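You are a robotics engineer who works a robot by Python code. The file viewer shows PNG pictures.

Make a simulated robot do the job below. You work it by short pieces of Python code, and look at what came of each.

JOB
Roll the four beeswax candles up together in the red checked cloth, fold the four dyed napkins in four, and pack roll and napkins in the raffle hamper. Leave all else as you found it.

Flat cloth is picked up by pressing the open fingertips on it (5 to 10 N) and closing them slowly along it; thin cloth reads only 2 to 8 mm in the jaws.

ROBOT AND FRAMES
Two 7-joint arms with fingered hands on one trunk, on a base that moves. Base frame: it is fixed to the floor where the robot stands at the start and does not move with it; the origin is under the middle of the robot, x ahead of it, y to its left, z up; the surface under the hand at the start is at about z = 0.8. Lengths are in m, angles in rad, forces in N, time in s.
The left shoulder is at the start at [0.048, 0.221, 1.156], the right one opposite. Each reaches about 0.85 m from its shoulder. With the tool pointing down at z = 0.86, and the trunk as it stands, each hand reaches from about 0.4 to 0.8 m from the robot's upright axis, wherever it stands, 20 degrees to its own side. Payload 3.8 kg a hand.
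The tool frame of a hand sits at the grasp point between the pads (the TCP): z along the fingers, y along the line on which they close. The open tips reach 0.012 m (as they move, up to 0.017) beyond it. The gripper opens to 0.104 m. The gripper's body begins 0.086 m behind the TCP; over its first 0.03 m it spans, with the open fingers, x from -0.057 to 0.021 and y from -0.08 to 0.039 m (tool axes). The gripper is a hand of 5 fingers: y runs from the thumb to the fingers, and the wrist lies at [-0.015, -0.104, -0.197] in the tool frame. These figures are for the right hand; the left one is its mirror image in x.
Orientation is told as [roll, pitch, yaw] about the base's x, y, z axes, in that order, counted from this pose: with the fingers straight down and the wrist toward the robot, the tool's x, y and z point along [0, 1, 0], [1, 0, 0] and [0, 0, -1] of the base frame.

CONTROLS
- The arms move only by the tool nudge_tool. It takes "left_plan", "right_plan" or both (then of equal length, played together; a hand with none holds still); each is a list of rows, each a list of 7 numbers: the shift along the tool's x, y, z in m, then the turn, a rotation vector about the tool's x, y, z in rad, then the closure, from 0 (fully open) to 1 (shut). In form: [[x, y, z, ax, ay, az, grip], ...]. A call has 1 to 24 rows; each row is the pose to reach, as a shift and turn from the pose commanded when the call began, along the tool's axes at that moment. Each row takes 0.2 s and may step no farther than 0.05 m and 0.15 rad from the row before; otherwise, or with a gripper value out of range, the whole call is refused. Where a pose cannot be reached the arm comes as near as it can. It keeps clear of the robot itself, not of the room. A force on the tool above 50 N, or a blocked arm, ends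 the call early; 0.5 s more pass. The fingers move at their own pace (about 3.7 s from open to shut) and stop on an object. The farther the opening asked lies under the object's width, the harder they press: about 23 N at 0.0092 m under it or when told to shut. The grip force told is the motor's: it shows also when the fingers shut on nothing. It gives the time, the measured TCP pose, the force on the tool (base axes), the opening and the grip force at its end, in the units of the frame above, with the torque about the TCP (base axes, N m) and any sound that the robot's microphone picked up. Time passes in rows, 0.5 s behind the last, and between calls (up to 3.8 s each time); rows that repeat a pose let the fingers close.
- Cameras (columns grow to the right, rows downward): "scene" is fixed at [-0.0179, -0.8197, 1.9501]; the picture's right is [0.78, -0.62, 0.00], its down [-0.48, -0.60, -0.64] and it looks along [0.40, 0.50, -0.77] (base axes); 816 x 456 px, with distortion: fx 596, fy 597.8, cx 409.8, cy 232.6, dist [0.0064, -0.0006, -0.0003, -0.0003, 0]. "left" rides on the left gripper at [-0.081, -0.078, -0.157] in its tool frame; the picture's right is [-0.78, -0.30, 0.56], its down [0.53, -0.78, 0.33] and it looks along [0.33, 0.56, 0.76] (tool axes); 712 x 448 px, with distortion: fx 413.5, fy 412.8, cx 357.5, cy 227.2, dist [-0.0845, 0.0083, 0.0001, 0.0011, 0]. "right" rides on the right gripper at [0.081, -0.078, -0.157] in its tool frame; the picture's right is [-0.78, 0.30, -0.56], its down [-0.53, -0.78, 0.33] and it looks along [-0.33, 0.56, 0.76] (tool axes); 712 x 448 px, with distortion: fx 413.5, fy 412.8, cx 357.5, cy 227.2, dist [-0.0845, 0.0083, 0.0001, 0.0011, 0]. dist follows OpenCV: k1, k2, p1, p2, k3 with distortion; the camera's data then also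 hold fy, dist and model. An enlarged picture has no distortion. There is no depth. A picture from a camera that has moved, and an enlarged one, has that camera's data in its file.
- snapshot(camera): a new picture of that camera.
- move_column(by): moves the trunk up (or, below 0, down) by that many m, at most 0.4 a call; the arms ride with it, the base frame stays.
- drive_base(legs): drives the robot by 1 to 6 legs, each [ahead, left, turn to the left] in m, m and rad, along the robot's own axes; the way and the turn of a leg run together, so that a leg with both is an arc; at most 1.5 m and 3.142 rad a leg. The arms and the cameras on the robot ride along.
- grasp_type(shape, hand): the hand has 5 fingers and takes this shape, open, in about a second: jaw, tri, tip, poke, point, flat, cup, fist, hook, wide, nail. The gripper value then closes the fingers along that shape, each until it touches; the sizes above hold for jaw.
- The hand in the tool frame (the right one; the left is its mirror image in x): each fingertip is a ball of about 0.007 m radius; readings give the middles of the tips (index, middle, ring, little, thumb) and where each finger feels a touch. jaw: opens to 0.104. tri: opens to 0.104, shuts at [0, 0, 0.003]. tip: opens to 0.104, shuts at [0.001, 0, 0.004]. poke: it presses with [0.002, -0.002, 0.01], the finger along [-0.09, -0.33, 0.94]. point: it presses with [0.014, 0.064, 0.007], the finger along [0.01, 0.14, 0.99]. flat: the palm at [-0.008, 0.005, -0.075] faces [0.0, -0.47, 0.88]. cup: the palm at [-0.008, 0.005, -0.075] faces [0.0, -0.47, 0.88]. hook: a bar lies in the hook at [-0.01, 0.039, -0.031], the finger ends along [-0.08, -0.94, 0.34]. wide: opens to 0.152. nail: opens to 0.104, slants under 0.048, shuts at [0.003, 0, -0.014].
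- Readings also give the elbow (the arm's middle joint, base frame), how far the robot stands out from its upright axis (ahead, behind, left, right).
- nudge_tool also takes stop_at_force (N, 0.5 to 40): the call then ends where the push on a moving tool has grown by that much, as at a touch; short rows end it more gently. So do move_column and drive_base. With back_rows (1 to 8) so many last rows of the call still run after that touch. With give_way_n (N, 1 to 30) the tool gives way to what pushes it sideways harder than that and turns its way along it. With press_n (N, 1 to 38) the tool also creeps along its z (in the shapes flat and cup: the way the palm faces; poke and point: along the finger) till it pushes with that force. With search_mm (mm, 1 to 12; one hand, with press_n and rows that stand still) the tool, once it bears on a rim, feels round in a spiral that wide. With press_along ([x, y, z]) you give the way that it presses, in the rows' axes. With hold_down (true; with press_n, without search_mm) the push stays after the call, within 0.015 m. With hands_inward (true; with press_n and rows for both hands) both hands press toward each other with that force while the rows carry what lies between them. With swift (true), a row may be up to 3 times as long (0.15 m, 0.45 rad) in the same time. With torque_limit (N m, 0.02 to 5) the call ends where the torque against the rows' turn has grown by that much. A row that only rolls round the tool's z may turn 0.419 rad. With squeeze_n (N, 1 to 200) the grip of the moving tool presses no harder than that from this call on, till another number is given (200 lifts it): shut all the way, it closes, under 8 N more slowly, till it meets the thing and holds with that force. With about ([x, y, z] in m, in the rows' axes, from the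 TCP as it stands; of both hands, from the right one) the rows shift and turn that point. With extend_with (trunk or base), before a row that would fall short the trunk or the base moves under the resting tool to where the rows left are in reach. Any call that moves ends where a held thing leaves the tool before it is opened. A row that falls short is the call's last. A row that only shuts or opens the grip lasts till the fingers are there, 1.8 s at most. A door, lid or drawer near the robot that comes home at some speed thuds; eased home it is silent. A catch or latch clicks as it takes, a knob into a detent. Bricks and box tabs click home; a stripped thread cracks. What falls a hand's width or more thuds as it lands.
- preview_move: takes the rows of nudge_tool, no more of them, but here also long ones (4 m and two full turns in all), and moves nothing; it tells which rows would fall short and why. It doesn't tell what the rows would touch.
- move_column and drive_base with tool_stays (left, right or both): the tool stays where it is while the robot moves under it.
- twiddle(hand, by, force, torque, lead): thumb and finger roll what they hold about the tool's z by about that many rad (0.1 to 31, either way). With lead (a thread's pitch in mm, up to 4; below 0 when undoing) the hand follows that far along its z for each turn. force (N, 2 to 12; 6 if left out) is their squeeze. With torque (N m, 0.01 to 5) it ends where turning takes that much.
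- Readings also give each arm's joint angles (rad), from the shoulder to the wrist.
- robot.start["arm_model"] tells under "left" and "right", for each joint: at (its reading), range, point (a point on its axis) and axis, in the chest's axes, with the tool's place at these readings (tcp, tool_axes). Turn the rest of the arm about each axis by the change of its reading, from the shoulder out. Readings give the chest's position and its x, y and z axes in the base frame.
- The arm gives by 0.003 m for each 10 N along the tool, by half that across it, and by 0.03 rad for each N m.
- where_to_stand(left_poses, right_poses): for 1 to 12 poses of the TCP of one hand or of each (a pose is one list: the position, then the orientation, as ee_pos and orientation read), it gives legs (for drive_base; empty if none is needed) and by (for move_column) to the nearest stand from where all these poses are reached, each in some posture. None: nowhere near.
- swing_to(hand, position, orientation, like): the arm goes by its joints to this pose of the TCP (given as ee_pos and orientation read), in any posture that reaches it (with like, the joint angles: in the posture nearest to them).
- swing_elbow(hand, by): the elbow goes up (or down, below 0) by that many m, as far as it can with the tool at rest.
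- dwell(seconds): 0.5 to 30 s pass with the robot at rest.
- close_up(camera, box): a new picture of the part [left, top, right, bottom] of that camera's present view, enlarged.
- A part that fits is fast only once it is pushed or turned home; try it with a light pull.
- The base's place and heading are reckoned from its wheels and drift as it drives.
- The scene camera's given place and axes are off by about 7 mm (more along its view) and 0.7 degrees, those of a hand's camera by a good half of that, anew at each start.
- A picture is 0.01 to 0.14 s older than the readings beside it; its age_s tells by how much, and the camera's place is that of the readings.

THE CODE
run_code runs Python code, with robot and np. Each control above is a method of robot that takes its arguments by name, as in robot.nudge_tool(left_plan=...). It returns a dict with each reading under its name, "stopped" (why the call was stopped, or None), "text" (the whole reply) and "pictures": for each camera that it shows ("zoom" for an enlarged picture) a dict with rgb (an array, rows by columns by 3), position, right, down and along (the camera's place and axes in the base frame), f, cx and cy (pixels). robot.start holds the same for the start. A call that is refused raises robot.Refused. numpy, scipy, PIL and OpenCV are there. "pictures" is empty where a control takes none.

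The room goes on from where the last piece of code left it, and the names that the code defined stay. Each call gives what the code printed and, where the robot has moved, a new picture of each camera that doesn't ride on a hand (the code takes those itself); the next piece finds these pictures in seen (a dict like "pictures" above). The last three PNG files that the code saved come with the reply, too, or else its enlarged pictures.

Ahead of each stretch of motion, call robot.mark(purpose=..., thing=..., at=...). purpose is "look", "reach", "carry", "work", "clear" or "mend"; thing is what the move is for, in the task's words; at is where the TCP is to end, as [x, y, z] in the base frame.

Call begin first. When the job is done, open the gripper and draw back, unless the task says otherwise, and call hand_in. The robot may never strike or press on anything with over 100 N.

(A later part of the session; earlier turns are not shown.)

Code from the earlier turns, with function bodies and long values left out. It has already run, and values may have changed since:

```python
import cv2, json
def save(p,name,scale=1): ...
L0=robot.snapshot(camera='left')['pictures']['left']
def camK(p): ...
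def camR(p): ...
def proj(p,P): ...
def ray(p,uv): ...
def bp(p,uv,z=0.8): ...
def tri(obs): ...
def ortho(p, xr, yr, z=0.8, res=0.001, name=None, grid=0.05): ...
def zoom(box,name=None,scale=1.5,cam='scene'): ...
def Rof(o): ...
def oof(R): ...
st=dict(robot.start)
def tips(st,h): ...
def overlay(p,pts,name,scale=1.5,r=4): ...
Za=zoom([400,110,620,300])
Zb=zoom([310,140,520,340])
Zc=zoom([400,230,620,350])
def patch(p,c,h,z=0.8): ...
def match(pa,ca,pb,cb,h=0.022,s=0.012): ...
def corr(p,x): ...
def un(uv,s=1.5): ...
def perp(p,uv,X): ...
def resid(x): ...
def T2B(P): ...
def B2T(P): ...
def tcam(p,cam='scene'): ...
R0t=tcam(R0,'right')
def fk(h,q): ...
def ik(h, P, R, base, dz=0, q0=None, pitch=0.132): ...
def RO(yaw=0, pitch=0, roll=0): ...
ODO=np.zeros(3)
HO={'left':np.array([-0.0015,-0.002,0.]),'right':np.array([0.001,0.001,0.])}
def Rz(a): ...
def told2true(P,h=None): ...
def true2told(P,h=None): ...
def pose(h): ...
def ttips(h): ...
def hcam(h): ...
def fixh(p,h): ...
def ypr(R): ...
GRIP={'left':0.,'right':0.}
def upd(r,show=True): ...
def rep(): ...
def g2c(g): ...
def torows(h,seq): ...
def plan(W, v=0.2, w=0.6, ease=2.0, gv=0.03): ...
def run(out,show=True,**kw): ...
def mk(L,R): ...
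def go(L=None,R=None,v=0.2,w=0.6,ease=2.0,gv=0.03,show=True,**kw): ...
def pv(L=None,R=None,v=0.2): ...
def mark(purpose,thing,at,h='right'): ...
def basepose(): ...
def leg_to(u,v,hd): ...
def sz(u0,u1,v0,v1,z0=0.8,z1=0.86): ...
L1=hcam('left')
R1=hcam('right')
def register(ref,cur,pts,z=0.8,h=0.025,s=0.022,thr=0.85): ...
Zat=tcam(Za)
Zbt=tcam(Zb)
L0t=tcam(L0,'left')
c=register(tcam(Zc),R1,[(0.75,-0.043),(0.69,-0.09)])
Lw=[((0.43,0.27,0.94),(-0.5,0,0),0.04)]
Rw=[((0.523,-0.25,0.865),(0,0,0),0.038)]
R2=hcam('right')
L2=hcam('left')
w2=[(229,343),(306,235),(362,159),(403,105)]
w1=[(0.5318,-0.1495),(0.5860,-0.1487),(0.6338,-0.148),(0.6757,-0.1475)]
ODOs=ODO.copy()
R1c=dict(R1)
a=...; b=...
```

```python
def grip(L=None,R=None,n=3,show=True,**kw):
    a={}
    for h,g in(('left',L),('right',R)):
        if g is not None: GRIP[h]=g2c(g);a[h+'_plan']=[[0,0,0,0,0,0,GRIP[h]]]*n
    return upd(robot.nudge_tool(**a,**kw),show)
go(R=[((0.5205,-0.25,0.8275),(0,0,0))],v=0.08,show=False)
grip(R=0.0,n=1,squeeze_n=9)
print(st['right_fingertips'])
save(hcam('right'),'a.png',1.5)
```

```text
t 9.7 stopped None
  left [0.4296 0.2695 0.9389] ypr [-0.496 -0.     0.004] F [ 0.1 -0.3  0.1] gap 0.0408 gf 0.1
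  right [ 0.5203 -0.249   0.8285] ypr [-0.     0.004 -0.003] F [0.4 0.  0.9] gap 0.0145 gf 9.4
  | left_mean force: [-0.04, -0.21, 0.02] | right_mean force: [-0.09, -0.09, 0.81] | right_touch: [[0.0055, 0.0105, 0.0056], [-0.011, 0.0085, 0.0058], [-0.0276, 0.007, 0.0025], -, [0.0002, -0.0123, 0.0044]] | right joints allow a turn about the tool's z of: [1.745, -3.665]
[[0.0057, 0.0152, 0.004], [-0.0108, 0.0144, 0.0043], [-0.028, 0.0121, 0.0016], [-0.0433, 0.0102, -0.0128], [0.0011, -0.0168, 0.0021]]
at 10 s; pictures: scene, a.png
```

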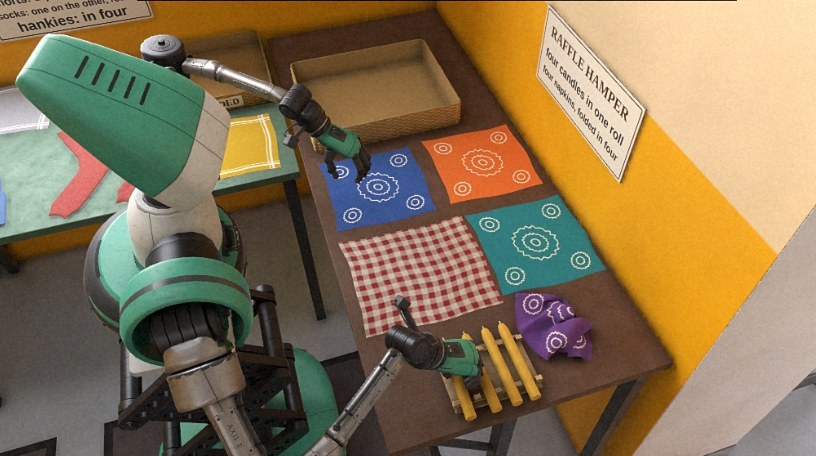

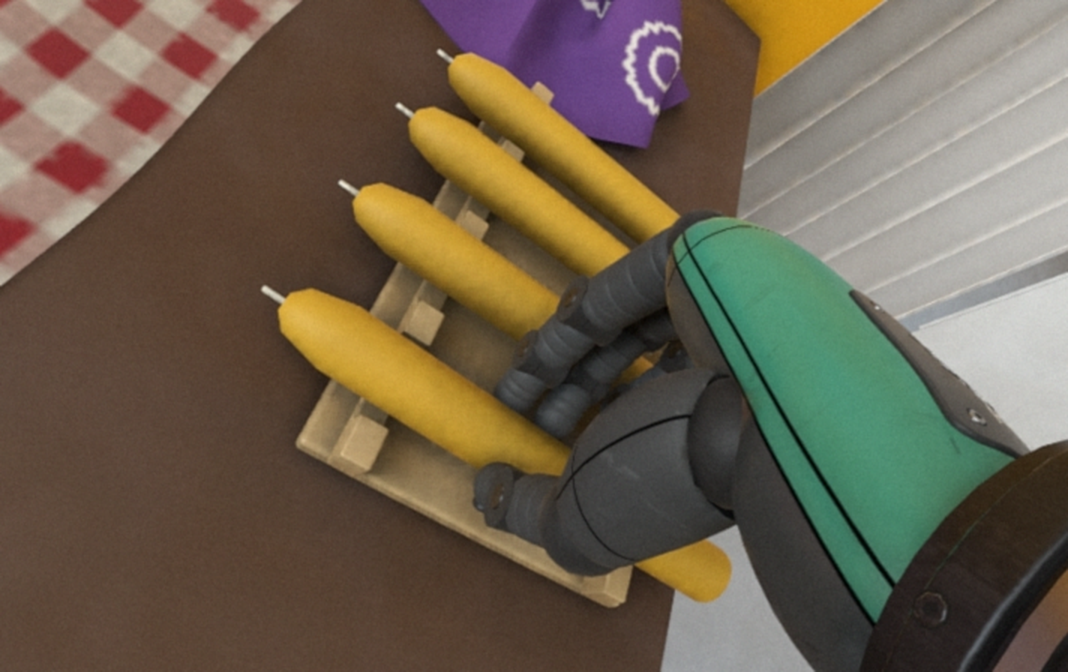

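```python
mark('carry','beeswax candle',(0.551,0.047,0.82))
go(R=[((0.5205,-0.249,0.85),),((0.53,-0.18,0.875),),((0.551,0.02,0.86),),((0.551,0.046,0.835),(0,0,0))],v=[0.06,0.16,0.2,0.1])
print(st['right_fingertips'])
R3=hcam('right');L3=hcam('left')
save(R3,'a.png',1.5);save(L3,'b.png',1.5)
s=sz(0.36,0.72,-0.12,0.2);ortho(s,(0.36,0.72),(-0.12,0.2),z=0.825,res=0.0005,name='c.png',grid=0.02)
```

```text
t 10.9 stopped stopped in row 5 (right hand): the held thing left the tool; the commanded pose is now the measured one
  left [0.4302 0.2705 0.9383] ypr [-0.496 -0.002  0.002] F [-0.   0.1 -0.1] gap 0.0408 gf 0.0
  right [ 0.5263 -0.216   0.8674] ypr [-0.001  0.004 -0.005] F [-0.   0.1 -0.1] gap 0.0045 gf 0.1
  | right joints allow a turn about the tool's z of: [0.873, -3.665] | stopped in row 5 (right hand): the held thing left the tool; the commanded pose is now the measured one
[[0.006, 0.0085, 0.0045], [-0.0117, 0.0099, 0.0043], [-0.0275, 0.006, 0.0002], [-0.0433, 0.0059, -0.0124], [0.0005, -0.0104, 0.0026]]
at 11 s; pictures: scene, a.png, b.png, c.png
```

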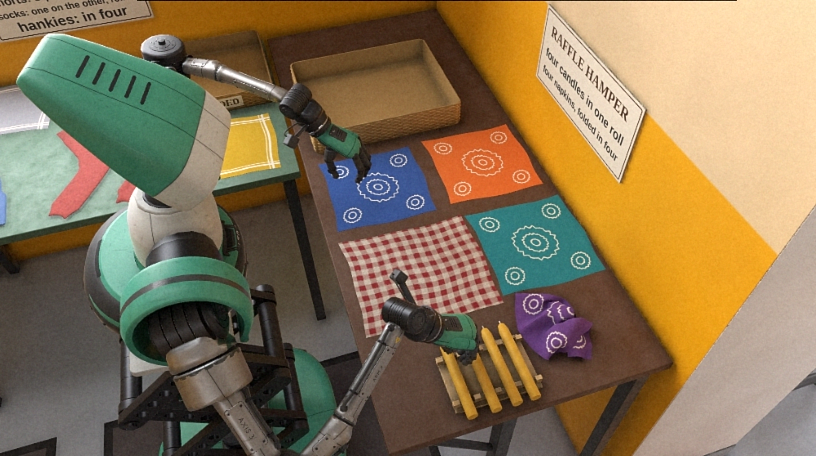

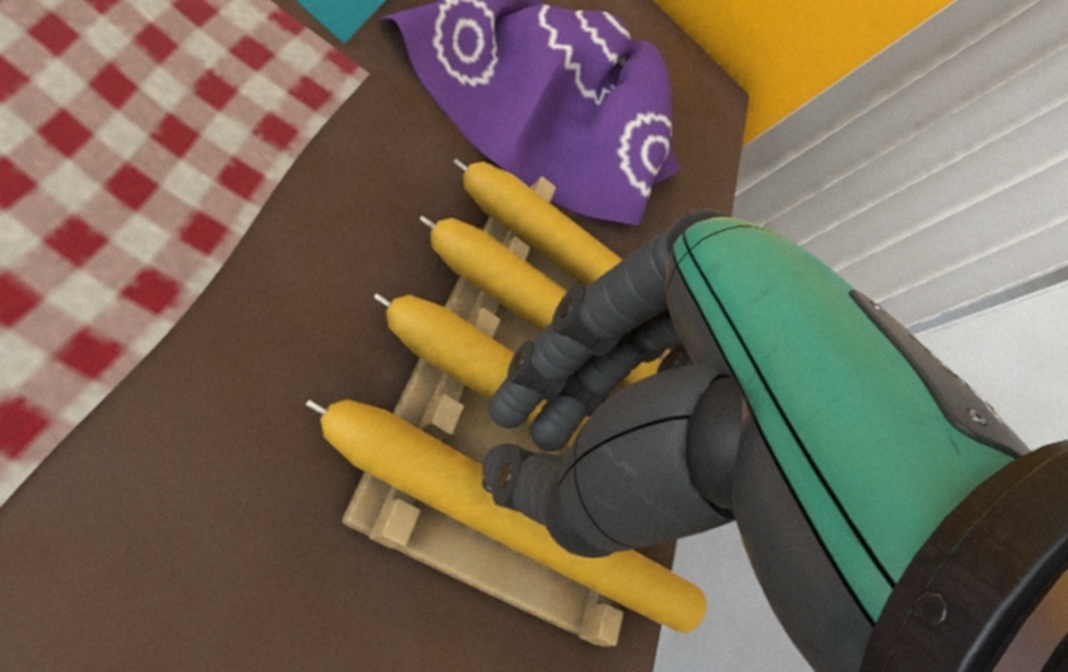

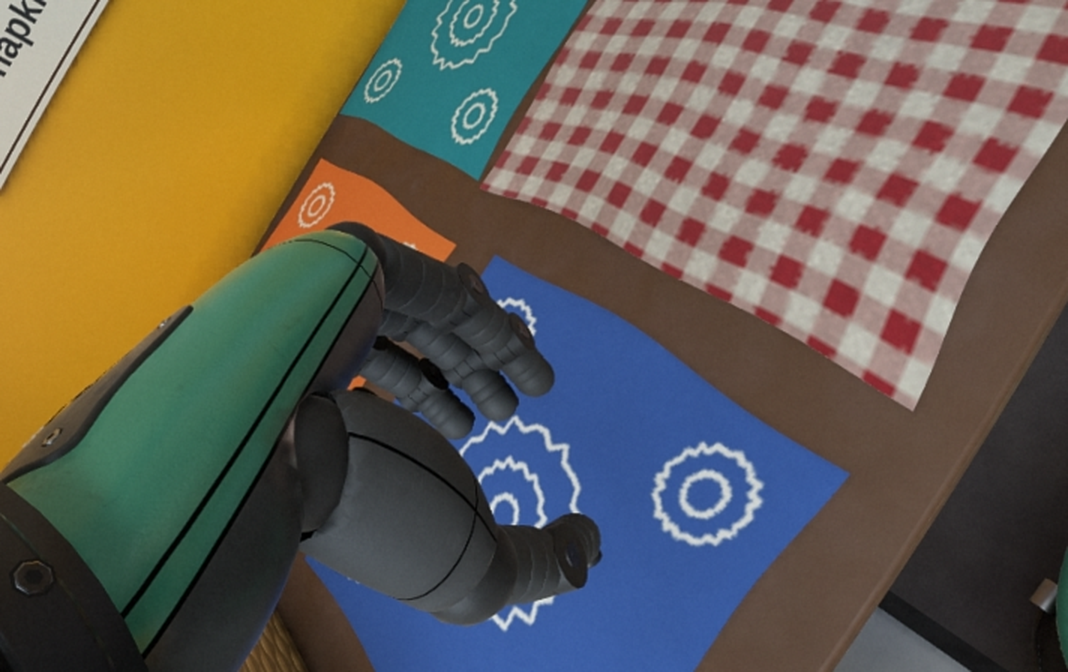

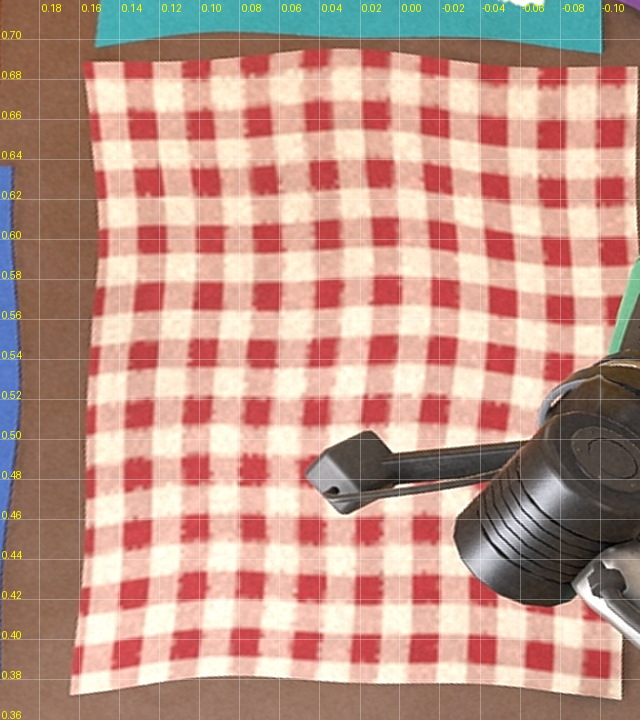

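```python
print(bp(R3,un((307,404)),0.822),bp(R3,un((690,608)),0.822))
HO['right'][2]=0.003
mark('mend','beeswax candle',(0.5205,-0.25,0.822))
GRIP['right']=g2c(0.0045)
go(R=[((0.521,-0.25,0.855),(0,0,0),0.038),((0.5205,-0.25,0.834),)],v=0.08,show=False)
go(R=[((0.5205,-0.25,0.822),)],v=0.025,stop_at_force=4)
grip(R=0.0,n=1,squeeze_n=9)
print(st['right_fingertips'])
save(hcam('right'),'a.png',1.5)
```

```text
[ 0.5206 -0.1587  0.822 ] [ 0.5221 -0.3425  0.822 ]
t 14.2 stopped stopped in row 4 (right hand): the force on the tool changed by as much as was asked; the commanded pose now lies on the row's line, as far along as the tool got
  left [0.4298 0.27   0.9386] ypr [-0.496 -0.002  0.004] F [-0.2 -0.2  0. ] gap 0.0408 gf 0.0
  right [ 0.5205 -0.2502  0.8314] ypr [-0.001  0.002 -0.   ] F [0.  0.  0.2] gap 0.0377 gf 0.0
  | right joints allow a turn about the tool's z of: [1.745, -3.491] | stopped in row 4 (right hand): the force on the tool changed by as much as was asked; the commanded pose now lies on the row's line, as far along as the tool got
t 15.8 stopped None
  left [0.4299 0.2699 0.9387] ypr [-0.496 -0.     0.004] F [-0.  -0.2  0. ] gap 0.0408 gf 0.1
  right [ 0.5203 -0.25    0.8319] ypr [-0.     0.002 -0.   ] F [ 1.1 -0.   1.5] gap 0.0155 gf 4.6
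  | left_mean force: [-0.14, -0.16, -0.08] | right_mean force: [0.21, -0.09, 0.58] | right_touch: [[0.0059, 0.0092, 0.0054], [-0.0114, 0.0089, 0.0058], [-0.0274, 0.0068, 0.0029], -, [-0.0001, -0.0117, 0.0063]] | right joints allow a turn about the tool's z of: [1.745, -3.491]
[[0.0066, 0.0142, 0.0042], [-0.0105, 0.0135, 0.0043], [-0.0268, 0.0113, 0.0], [-0.0417, 0.0115, -0.0118], [-0.0003, -0.0174, 0.0031]]
at 16 s; pictures: scene, a.png
```

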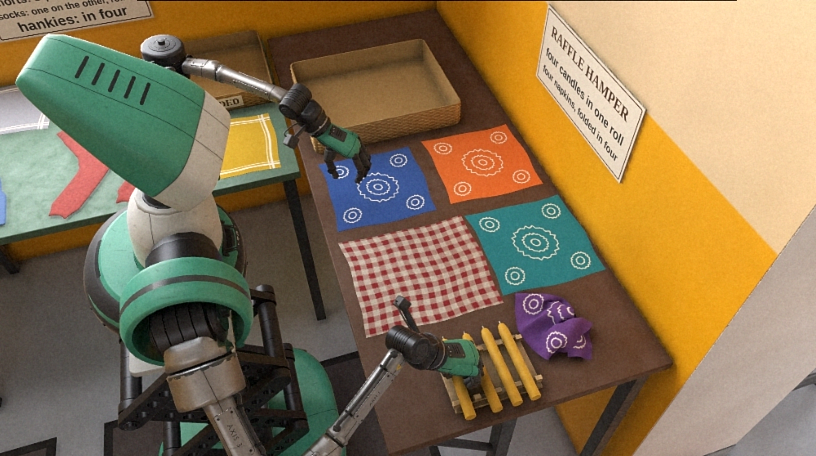

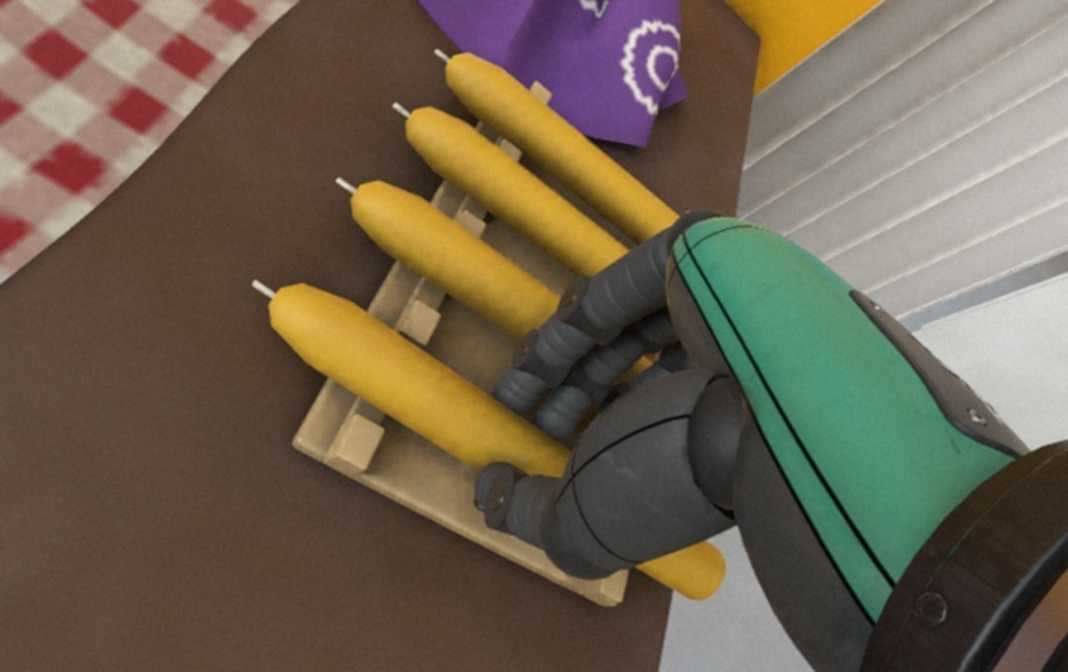

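```python
R4=hcam('right')
def lift3(p):
    q=dict(p);q['position']=p['position']+[0,0,0.003];return q
print(tri([(lift3(R2),un((266,462))),(lift3(R3),un((343,519))),(R4,un((293,442))),(lift3(R1c),proj(R1,[0.5025,-0.186,0.8]))]))
print(tri([(lift3(R2),un((229,343))),(lift3(R3),un((307,404))),(lift3(R1c),proj(R1,[0.5318,-0.1495,0.8]))]))
s=sz(0.49,0.6,-0.35,-0.2,0.8,0.87);overlay(s,list(ttips('right')),'a.png')
z=fixh(zoom([250,180,480,380],cam='right'),'right');overlay(z,list(ttips('right')),'b.png')
```

```text
(array([ 0.4979, -0.1924,  0.8019]), [array([-0.8,  0.3]), array([0.3, 0.4]), array([ 0.2, -2.7]), array([-0.2,  1.2])])
(array([ 0.5227, -0.16  ,  0.8185]), [array([-2. , -2.4]), array([0.9, 1. ]), array([0.5, 1.1])])
at 16 s; pictures: a.png, b.png
```

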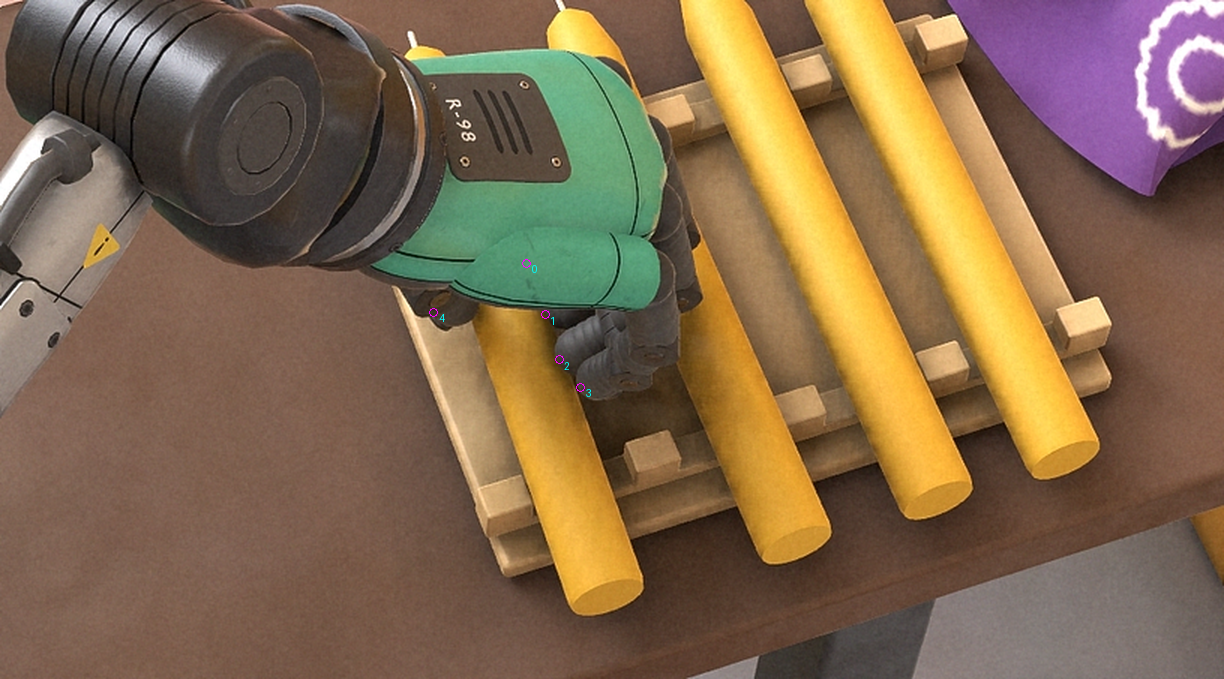

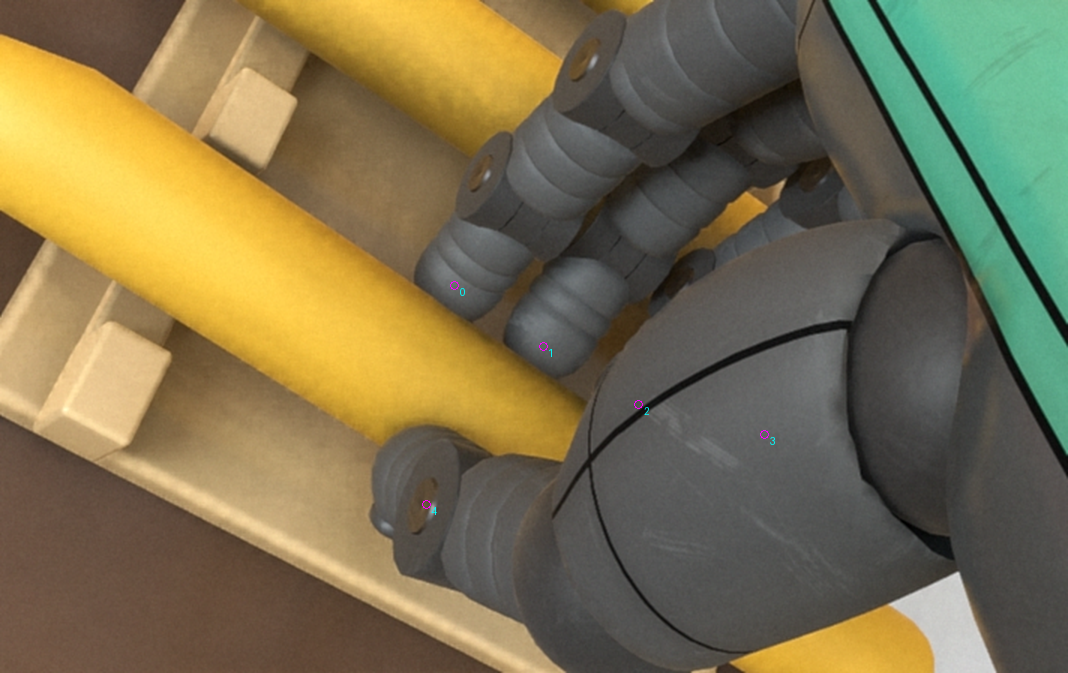

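```python
GRIP['right']=g2c(0.028)
go(R=[((0.5205,-0.25,0.830),(0,0.1,0),0.028),((0.5205,-0.25,0.8225),(0,0.22,0),0.028)],v=0.02,w=0.3)
r=grip(R=0.0,n=1,squeeze_n=9)
print(st['right_fingertips'])
z=fixh(zoom([250,180,480,380],cam='right'),'right');overlay(z,list(ttips('right')),'b.png')
```

```text
t 17.2 stopped None
  left [0.4294 0.27   0.9389] ypr [-0.496 -0.     0.004] F [-0.2 -0.2 -0.1] gap 0.0408 gf 0.1
  right [ 0.5195 -0.2511  0.8233] ypr [-0.     0.214  0.   ] F [-1.2 -0.2  3.2] gap 0.0275 gf 0.0
  | right_touch: [-, -, -, -, [0.0042, -0.0255, 0.0125]] | right joints allow a turn about the tool's z of: [2.094, -3.84]
t 18.8 stopped None
  left [0.4297 0.2699 0.9387] ypr [-0.496 -0.     0.004] F [-0.2 -0.3 -0.1] gap 0.0408 gf 0.0
  right [ 0.5199 -0.2505  0.8227] ypr [ 0.002  0.213 -0.   ] F [0.3 0.  2.7] gap 0.0138 gf 8.6
  | left_mean force: [-0.19, -0.18, -0.1] | right_mean force: [-0.19, 0.18, 2.68] | right_touch: [[0.006, 0.0078, 0.0043], [-0.0103, 0.0081, 0.002], [-0.0275, 0.0082, 0.0], [-0.0435, 0.0051, -0.0085], [0.0, -0.0126, 0.0028]] | right joints allow a turn about the tool's z of: [2.094, -3.84]
[[0.0055, 0.013, 0.0046], [-0.0102, 0.0126, 0.0039], [-0.0268, 0.0129, 0.0009], [-0.0429, 0.0097, -0.0116], [-0.0002, -0.0182, 0.0032]]
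at 19 s; pictures: scene, b.png
```

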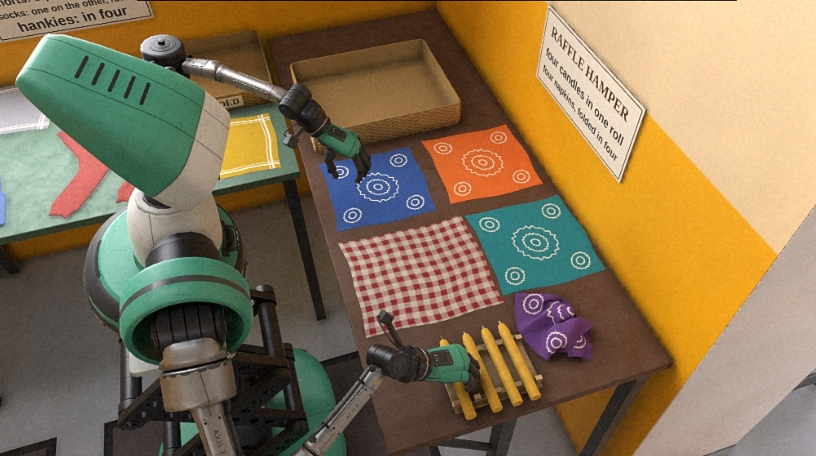

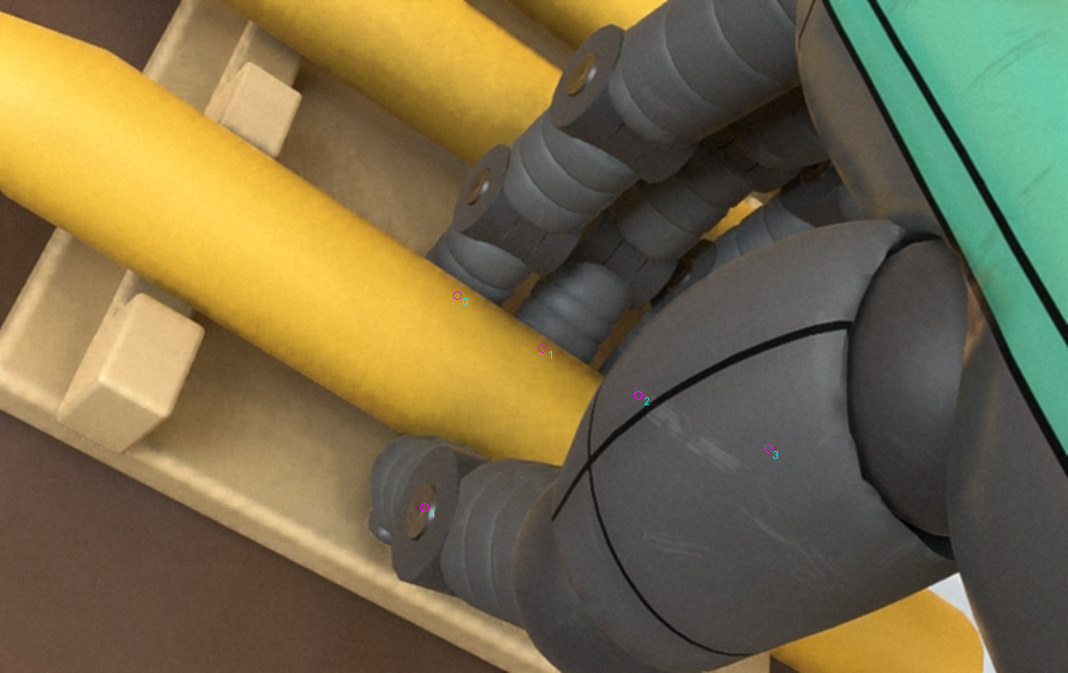

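```python
mark('carry','beeswax candle',(0.551,0.047,0.82))
r=go(R=[((0.5205,-0.249,0.85),),((0.53,-0.18,0.875),),((0.553,0.02,0.86),(0,0.03,0)),((0.553,0.046,0.828),(0,0,0))],v=[0.06,0.16,0.2,0.1])
print(st['right_fingertips'])
R3=hcam('right');L3=hcam('left')
save(R3,'a.png',1.5);save(L3,'b.png',1.5)
s=sz(0.36,0.72,-0.12,0.2);ortho(s,(0.36,0.72),(-0.12,0.2),z=0.826,res=0.0005,name='c.png',grid=0.02)
```

```text
t 21.7 stopped None
  left [0.43   0.2701 0.9387] ypr [-0.496 -0.     0.004] F [-0.2 -0.1  0. ] gap 0.0408 gf 0.1
  right [0.5543 0.0458 0.8273] ypr [-0.005  0.005  0.   ] F [ 0.2 -0.  -0.6] gap 0.0147 gf 9.2
  | right_touch: [[0.0071, 0.0079, 0.0026], [-0.0102, 0.0078, 0.0017], [-0.0268, 0.0074, -0.0008], -, [-0.0004, -0.0134, 0.0012]] | right joints allow a turn about the tool's z of: [1.047, -2.618]
[[0.0059, 0.0127, 0.0039], [-0.0102, 0.0126, 0.0039], [-0.0272, 0.0123, -0.0006], [-0.0429, 0.0097, -0.0116], [0.001, -0.0179, 0.0033]]
at 22 s; pictures: scene, a.png, b.png, c.png
```

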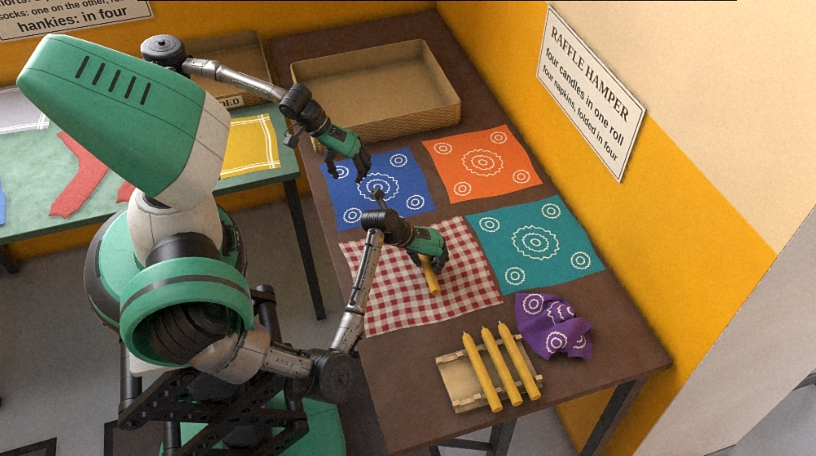

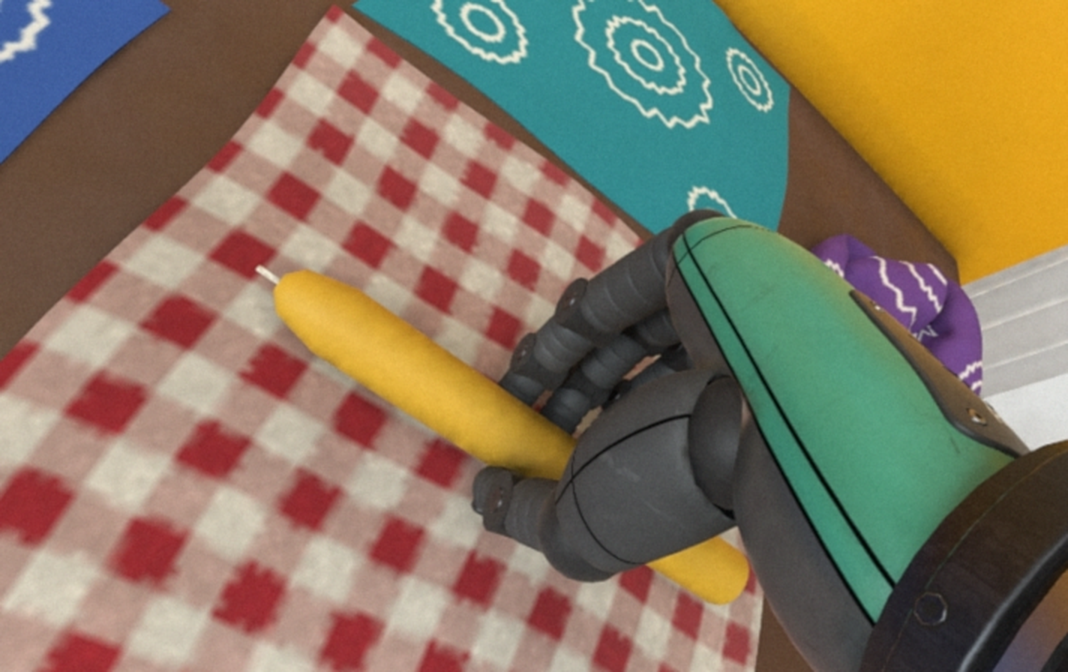

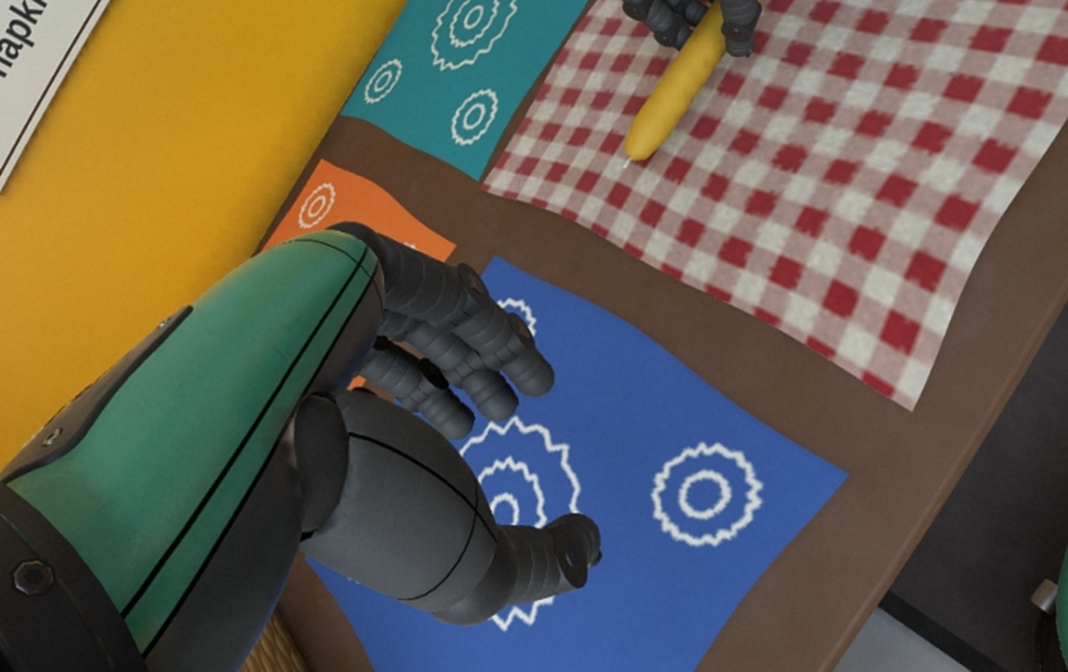

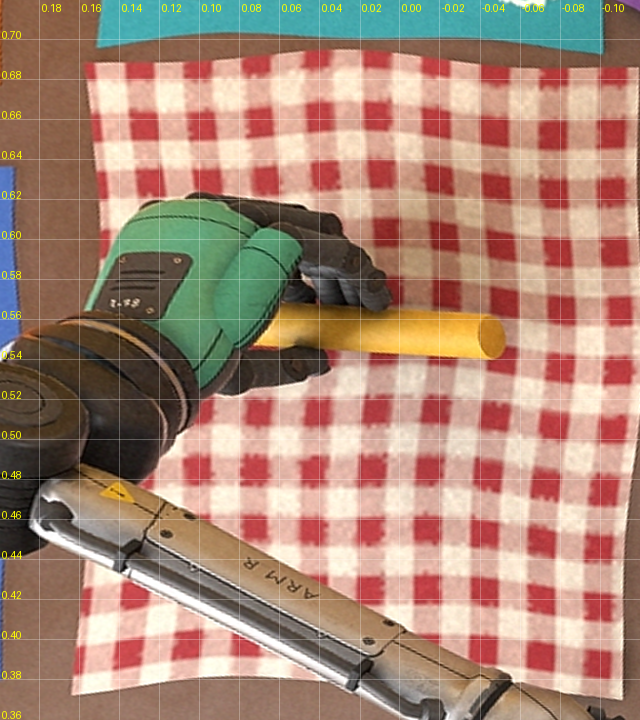

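```python
r=go(R=[((0.552,0.046,0.819),(0.035,-0.02,0)),((0.552,0.046,0.812),(0.035,-0.02,0))],v=[0.025,0.01],stop_at_force=2.5)
```

```text
t 23.3 stopped None
  left [0.43   0.2699 0.9386] ypr [-0.496 -0.002  0.004] F [-0.1 -0.   0. ] gap 0.0408 gf 0.0
  right [0.5518 0.0462 0.8123] ypr [ 0.035 -0.022  0.   ] F [-0.2  0.2 -0.8] gap 0.0147 gf 9.3
  | right_touch: [[0.0072, 0.0079, 0.0029], [-0.011, 0.0077, 0.0023], [-0.0266, 0.0063, -0.0009], -, [0.0004, -0.0132, 0.0005]] | right joints allow a turn about the tool's z of: [1.047, -2.443]
at 23 s; pictures: scene
```

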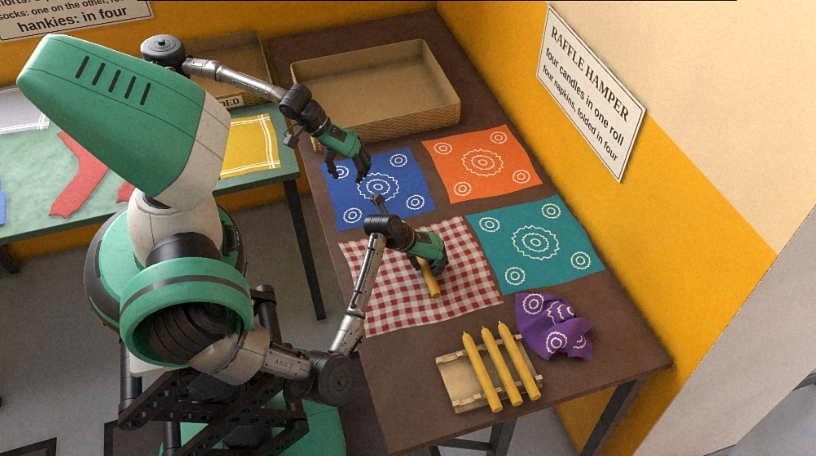

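```python
r=go(R=[((0.552,0.046,0.805),(0.035,-0.02,0))],v=0.008,stop_at_force=1.5,ease=0.5)
s=sz(0.50,0.62,-0.07,0.1,0.8,0.85);overlay(s,list(ttips('right')),'a.png')
```

```text
t 24.3 stopped stopped in row 3 (right hand): the force on the tool changed by as much as was asked; the commanded pose now lies on the row's line, as far along as the tool got
  left [0.4299 0.27   0.9386] ypr [-0.496 -0.002  0.002] F [-0.2 -0.1  0. ] gap 0.0408 gf 0.0
  right [0.5523 0.0465 0.8116] ypr [ 0.035 -0.021  0.002] F [-0.   0.6  0.4] gap 0.013 gf 8.9
  | right_touch: [[0.0057, 0.0084, 0.0028], [-0.011, 0.0068, 0.0029], [-0.0281, 0.0074, -0.0015], [-0.0433, 0.0058, -0.0082], [-0.0007, -0.0133, 0.0023]] | right joints allow a turn about the tool's z of: [1.047, -2.443] | stopped in row 3 (right hand): the force on the tool changed by as much as was asked; the commanded pose now lies on the row's line, as far along as the tool got
at 24 s; pictures: scene, a.png
```

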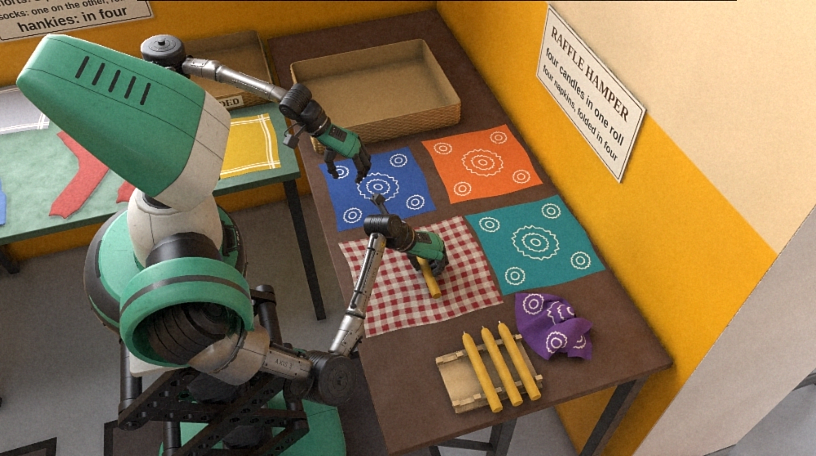

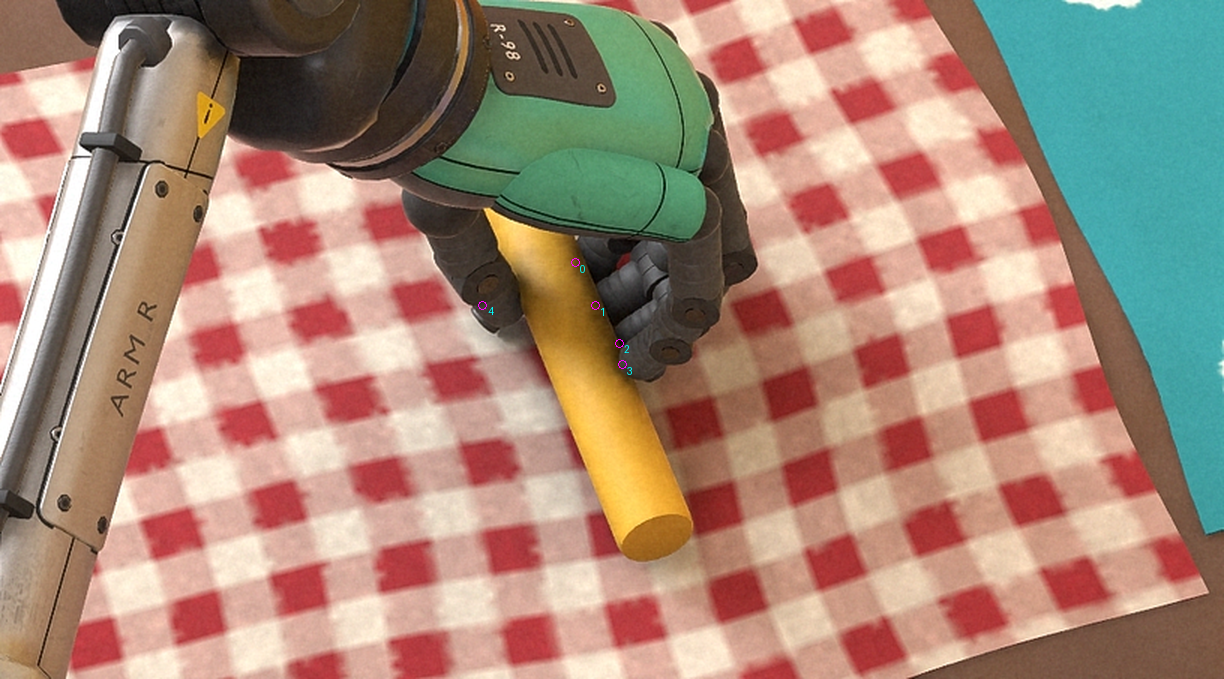

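```python
def release(h,g,n=2):
    return grip(**{h[0].upper():g},n=n,show=False)
mark('clear','beeswax candle',(0.552,0.046,0.85))
release('right',0.028,1)
mark('reach','beeswax candle',(0.569,-0.25,0.824))
r=go(R=[((0.552,0.046,0.842),),((0.556,-0.04,0.872),(0,0.08,0)),((0.567,-0.22,0.872),(0,0.22,0)),((0.568,-0.25,0.85),(0,0.22,0))],v=[0.08,0.2,0.2,0.12])
R3=hcam('right');L3=hcam('left')
ortho(R3,(0.48,0.72),(-0.36,-0.12),z=0.8205,res=0.0004,name='a.png',grid=0.01);save(L3,'b.png',1.5)
s=sz(0.36,0.72,-0.12,0.2);ortho(s,(0.36,0.72),(-0.12,0.2),z=0.812,res=0.0005,name='c.png',grid=0.02)
```

```text
t 28.4 stopped None
  left [0.43   0.2699 0.9387] ypr [-0.496 -0.     0.004] F [-0.1 -0.1 -0.2] gap 0.0408 gf 0.1
  right [ 0.5689 -0.2498  0.8492] ypr [0.002 0.221 0.002] F [ 0.   0.2 -0.2] gap 0.0285 gf 0.1
  | right joints allow a turn about the tool's z of: [2.269, -3.665]
at 28 s; pictures: scene, a.png, b.png, c.png
```

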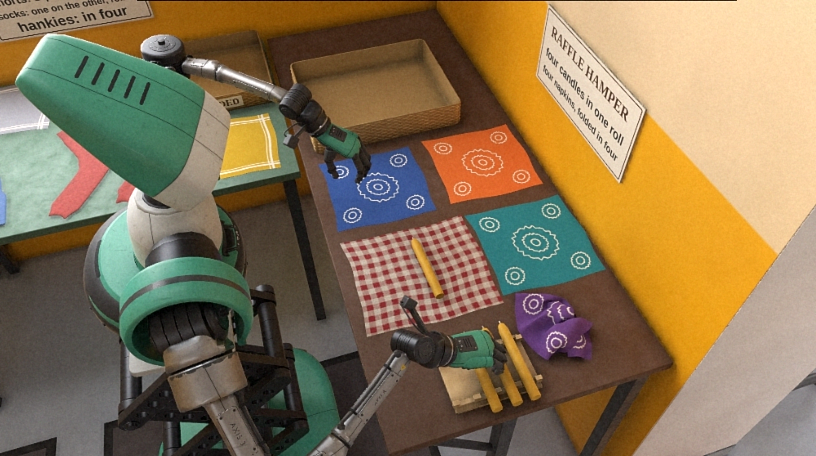

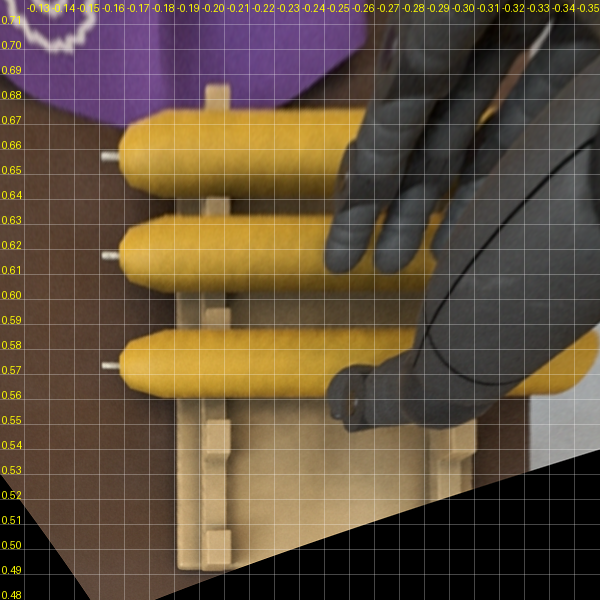

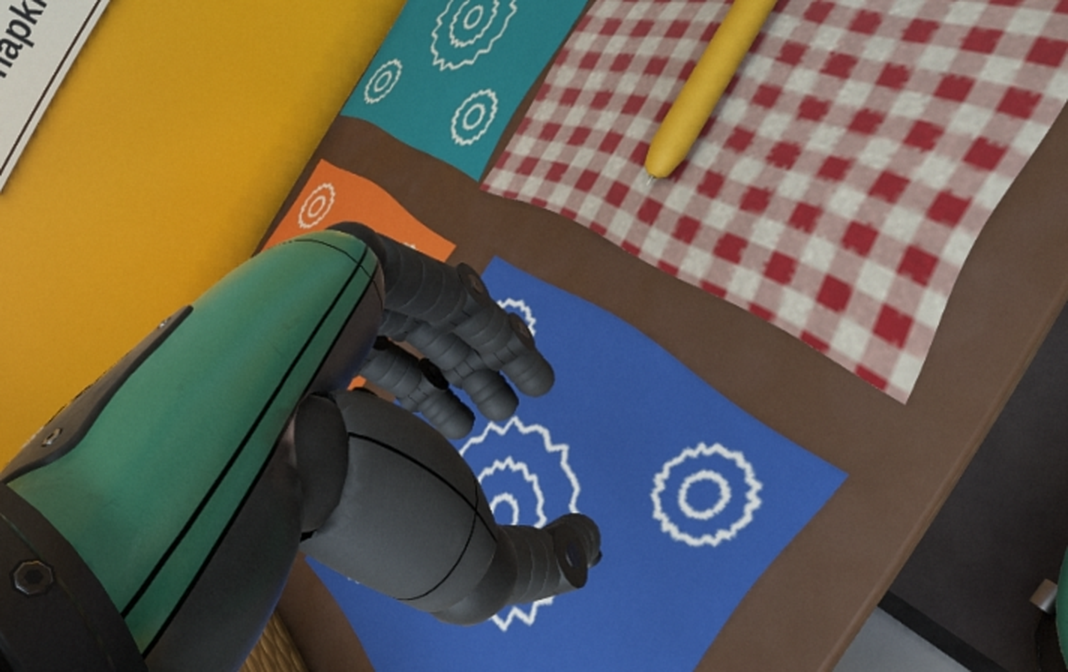

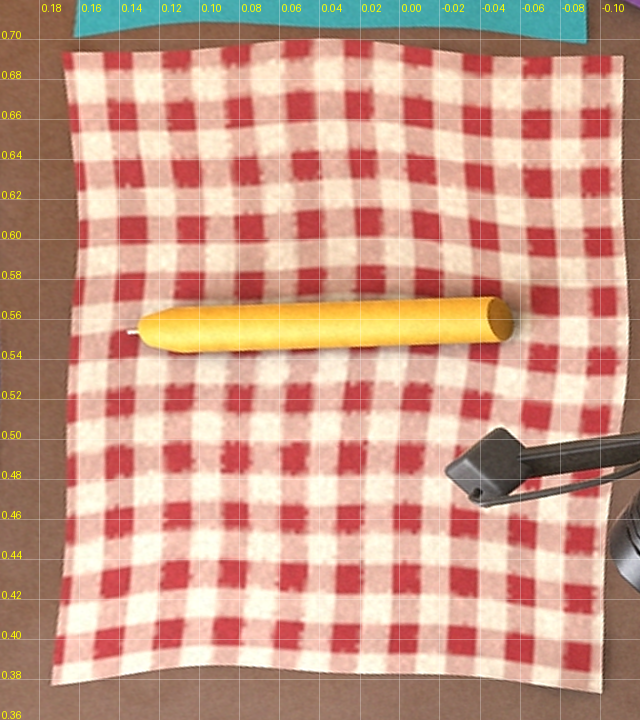

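```python
r=go(R=[((0.5705,-0.25,0.824),(0,0.22,0))],v=0.05)
if st['right_ft_force'][2]<5:
    grip(R=0.0,n=1,squeeze_n=9)
z=fixh(zoom([250,180,480,380],cam='right'),'right');overlay(z,list(ttips('right')),'b.png')
```

```text
t 29.5 stopped None
  left [0.43   0.2698 0.9387] ypr [-0.496 -0.002  0.004] F [-0.1 -0.  -0.1] gap 0.0408 gf 0.0
  right [ 0.5707 -0.2498  0.8242] ypr [0.002 0.219 0.002] F [-0.3  0.1 -0.1] gap 0.0285 gf 0.1
  | right joints allow a turn about the tool's z of: [2.618, -3.665]
t 30.8 stopped None
  left [0.4298 0.2698 0.9388] ypr [-0.496 -0.     0.004] F [-0.2 -0.1 -0.2] gap 0.0408 gf 0.0
  right [ 0.5703 -0.2498  0.8246] ypr [ 0.002  0.219 -0.   ] F [-0.3 -0.2  0.1] gap 0.017 gf 9.8
  | left_mean force: [-0.13, -0.08, -0.17] | right_mean force: [-0.2, 0.12, 0.2] | right_touch: [[0.0062, 0.0092, 0.0036], [-0.0105, 0.01, 0.0025], [-0.0269, 0.0091, 0.0005], -, [-0.0003, -0.0122, 0.0019]] | right joints allow a turn about the tool's z of: [2.618, -3.665]
at 31 s; pictures: scene, b.png
```

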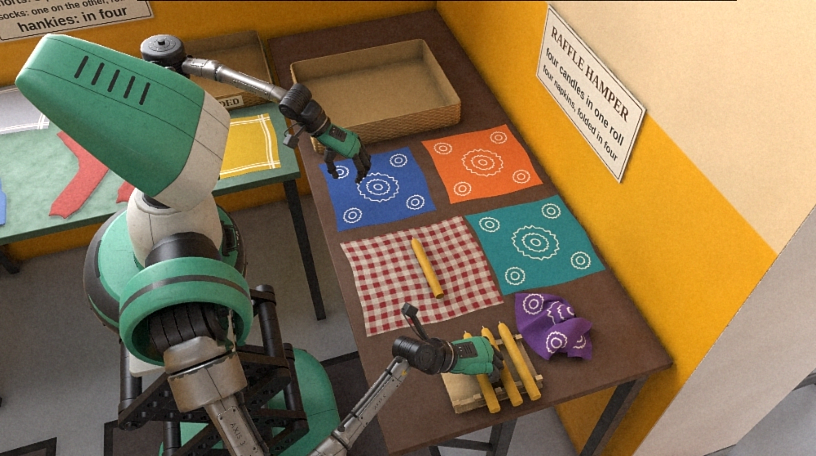

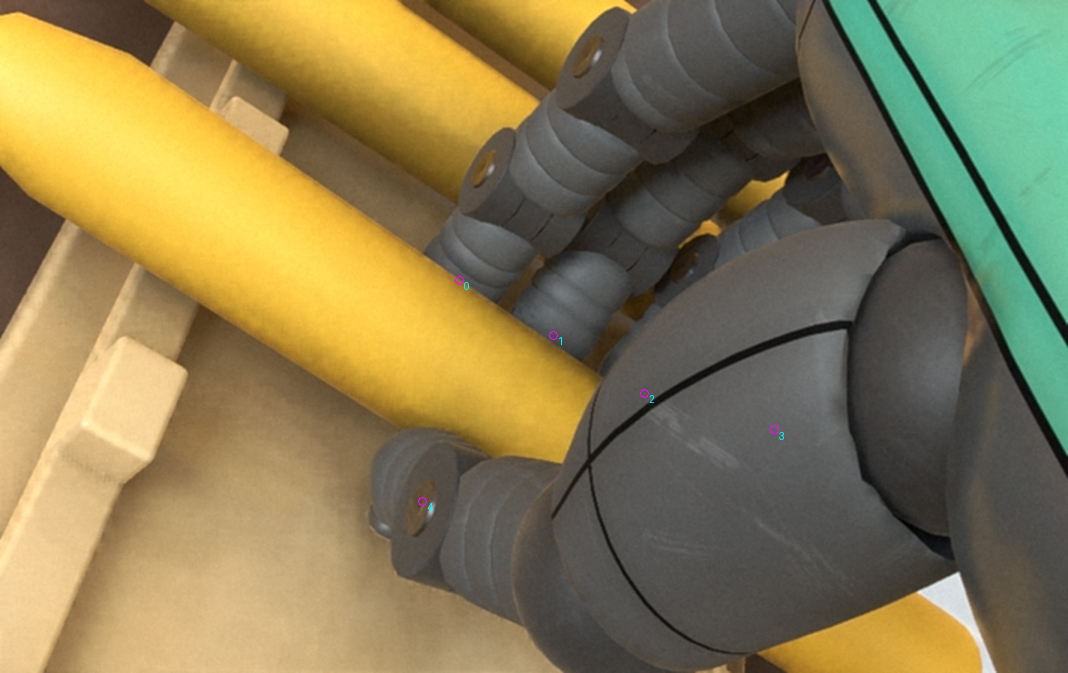

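```python
mark('carry','beeswax candle',(0.508,0.046,0.812))
r=go(R=[((0.569,-0.249,0.85),),((0.555,-0.18,0.875),),((0.512,0.02,0.86),(0,0.06,0)),((0.508,0.046,0.832),(0.005,0.03,0)),((0.508,0.046,0.812),(0.005,0.02,0))],v=[0.06,0.16,0.2,0.1,0.04])
if not r['stopped']:
    mark('clear','beeswax candle',(0.508,0.046,0.85))
    release('right',0.027,1)
    mark('reach','beeswax candle',(0.614,-0.25,0.824))
    r=go(R=[((0.508,0.046,0.842),),((0.535,-0.04,0.875),(0,0.1,0)),((0.605,-0.22,0.872),(0,0.26,0)),((0.613,-0.25,0.85),(0,0.26,0))],v=[0.08,0.2,0.2,0.12])
R3=hcam('right');L3=hcam('left')
ortho(R3,(0.52,0.76),(-0.36,-0.12),z=0.8235,res=0.0004,name='a.png',grid=0.01);save(L3,'b.png',1.5)
s=sz(0.36,0.72,-0.12,0.2);ortho(s,(0.36,0.72),(-0.12,0.2),z=0.812,res=0.0005,name='c.png',grid=0.02)
```

```text
t 34.4 stopped None
  left [0.4297 0.2699 0.9388] ypr [-0.496 -0.     0.004] F [-0.1 -0.1 -0.2] gap 0.0408 gf 0.1
  right [0.5086 0.0463 0.812 ] ypr [ 0.004  0.024 -0.003] F [-0.1  0.1  1.1] gap 0.017 gf 9.3
  | right_touch: [[0.006, 0.0103, 0.0036], [-0.011, 0.0098, 0.0014], [-0.0269, 0.0092, 0.0006], -, [0.0, -0.0123, 0.0024]] | right joints allow a turn about the tool's z of: [0.873, -3.84]
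t 38.4 stopped None
  left [0.4299 0.2699 0.9387] ypr [-0.496 -0.     0.004] F [ 0.1  0.  -0.2] gap 0.0408 gf 0.0
  right [ 0.6125 -0.2503  0.8486] ypr [0.006 0.258 0.005] F [ 0.2 -0.  -0.1] gap 0.026 gf 0.1
  | right joints allow a turn about the tool's z of: [3.491, -3.491]
at 38 s; pictures: scene, a.png, b.png, c.png
```

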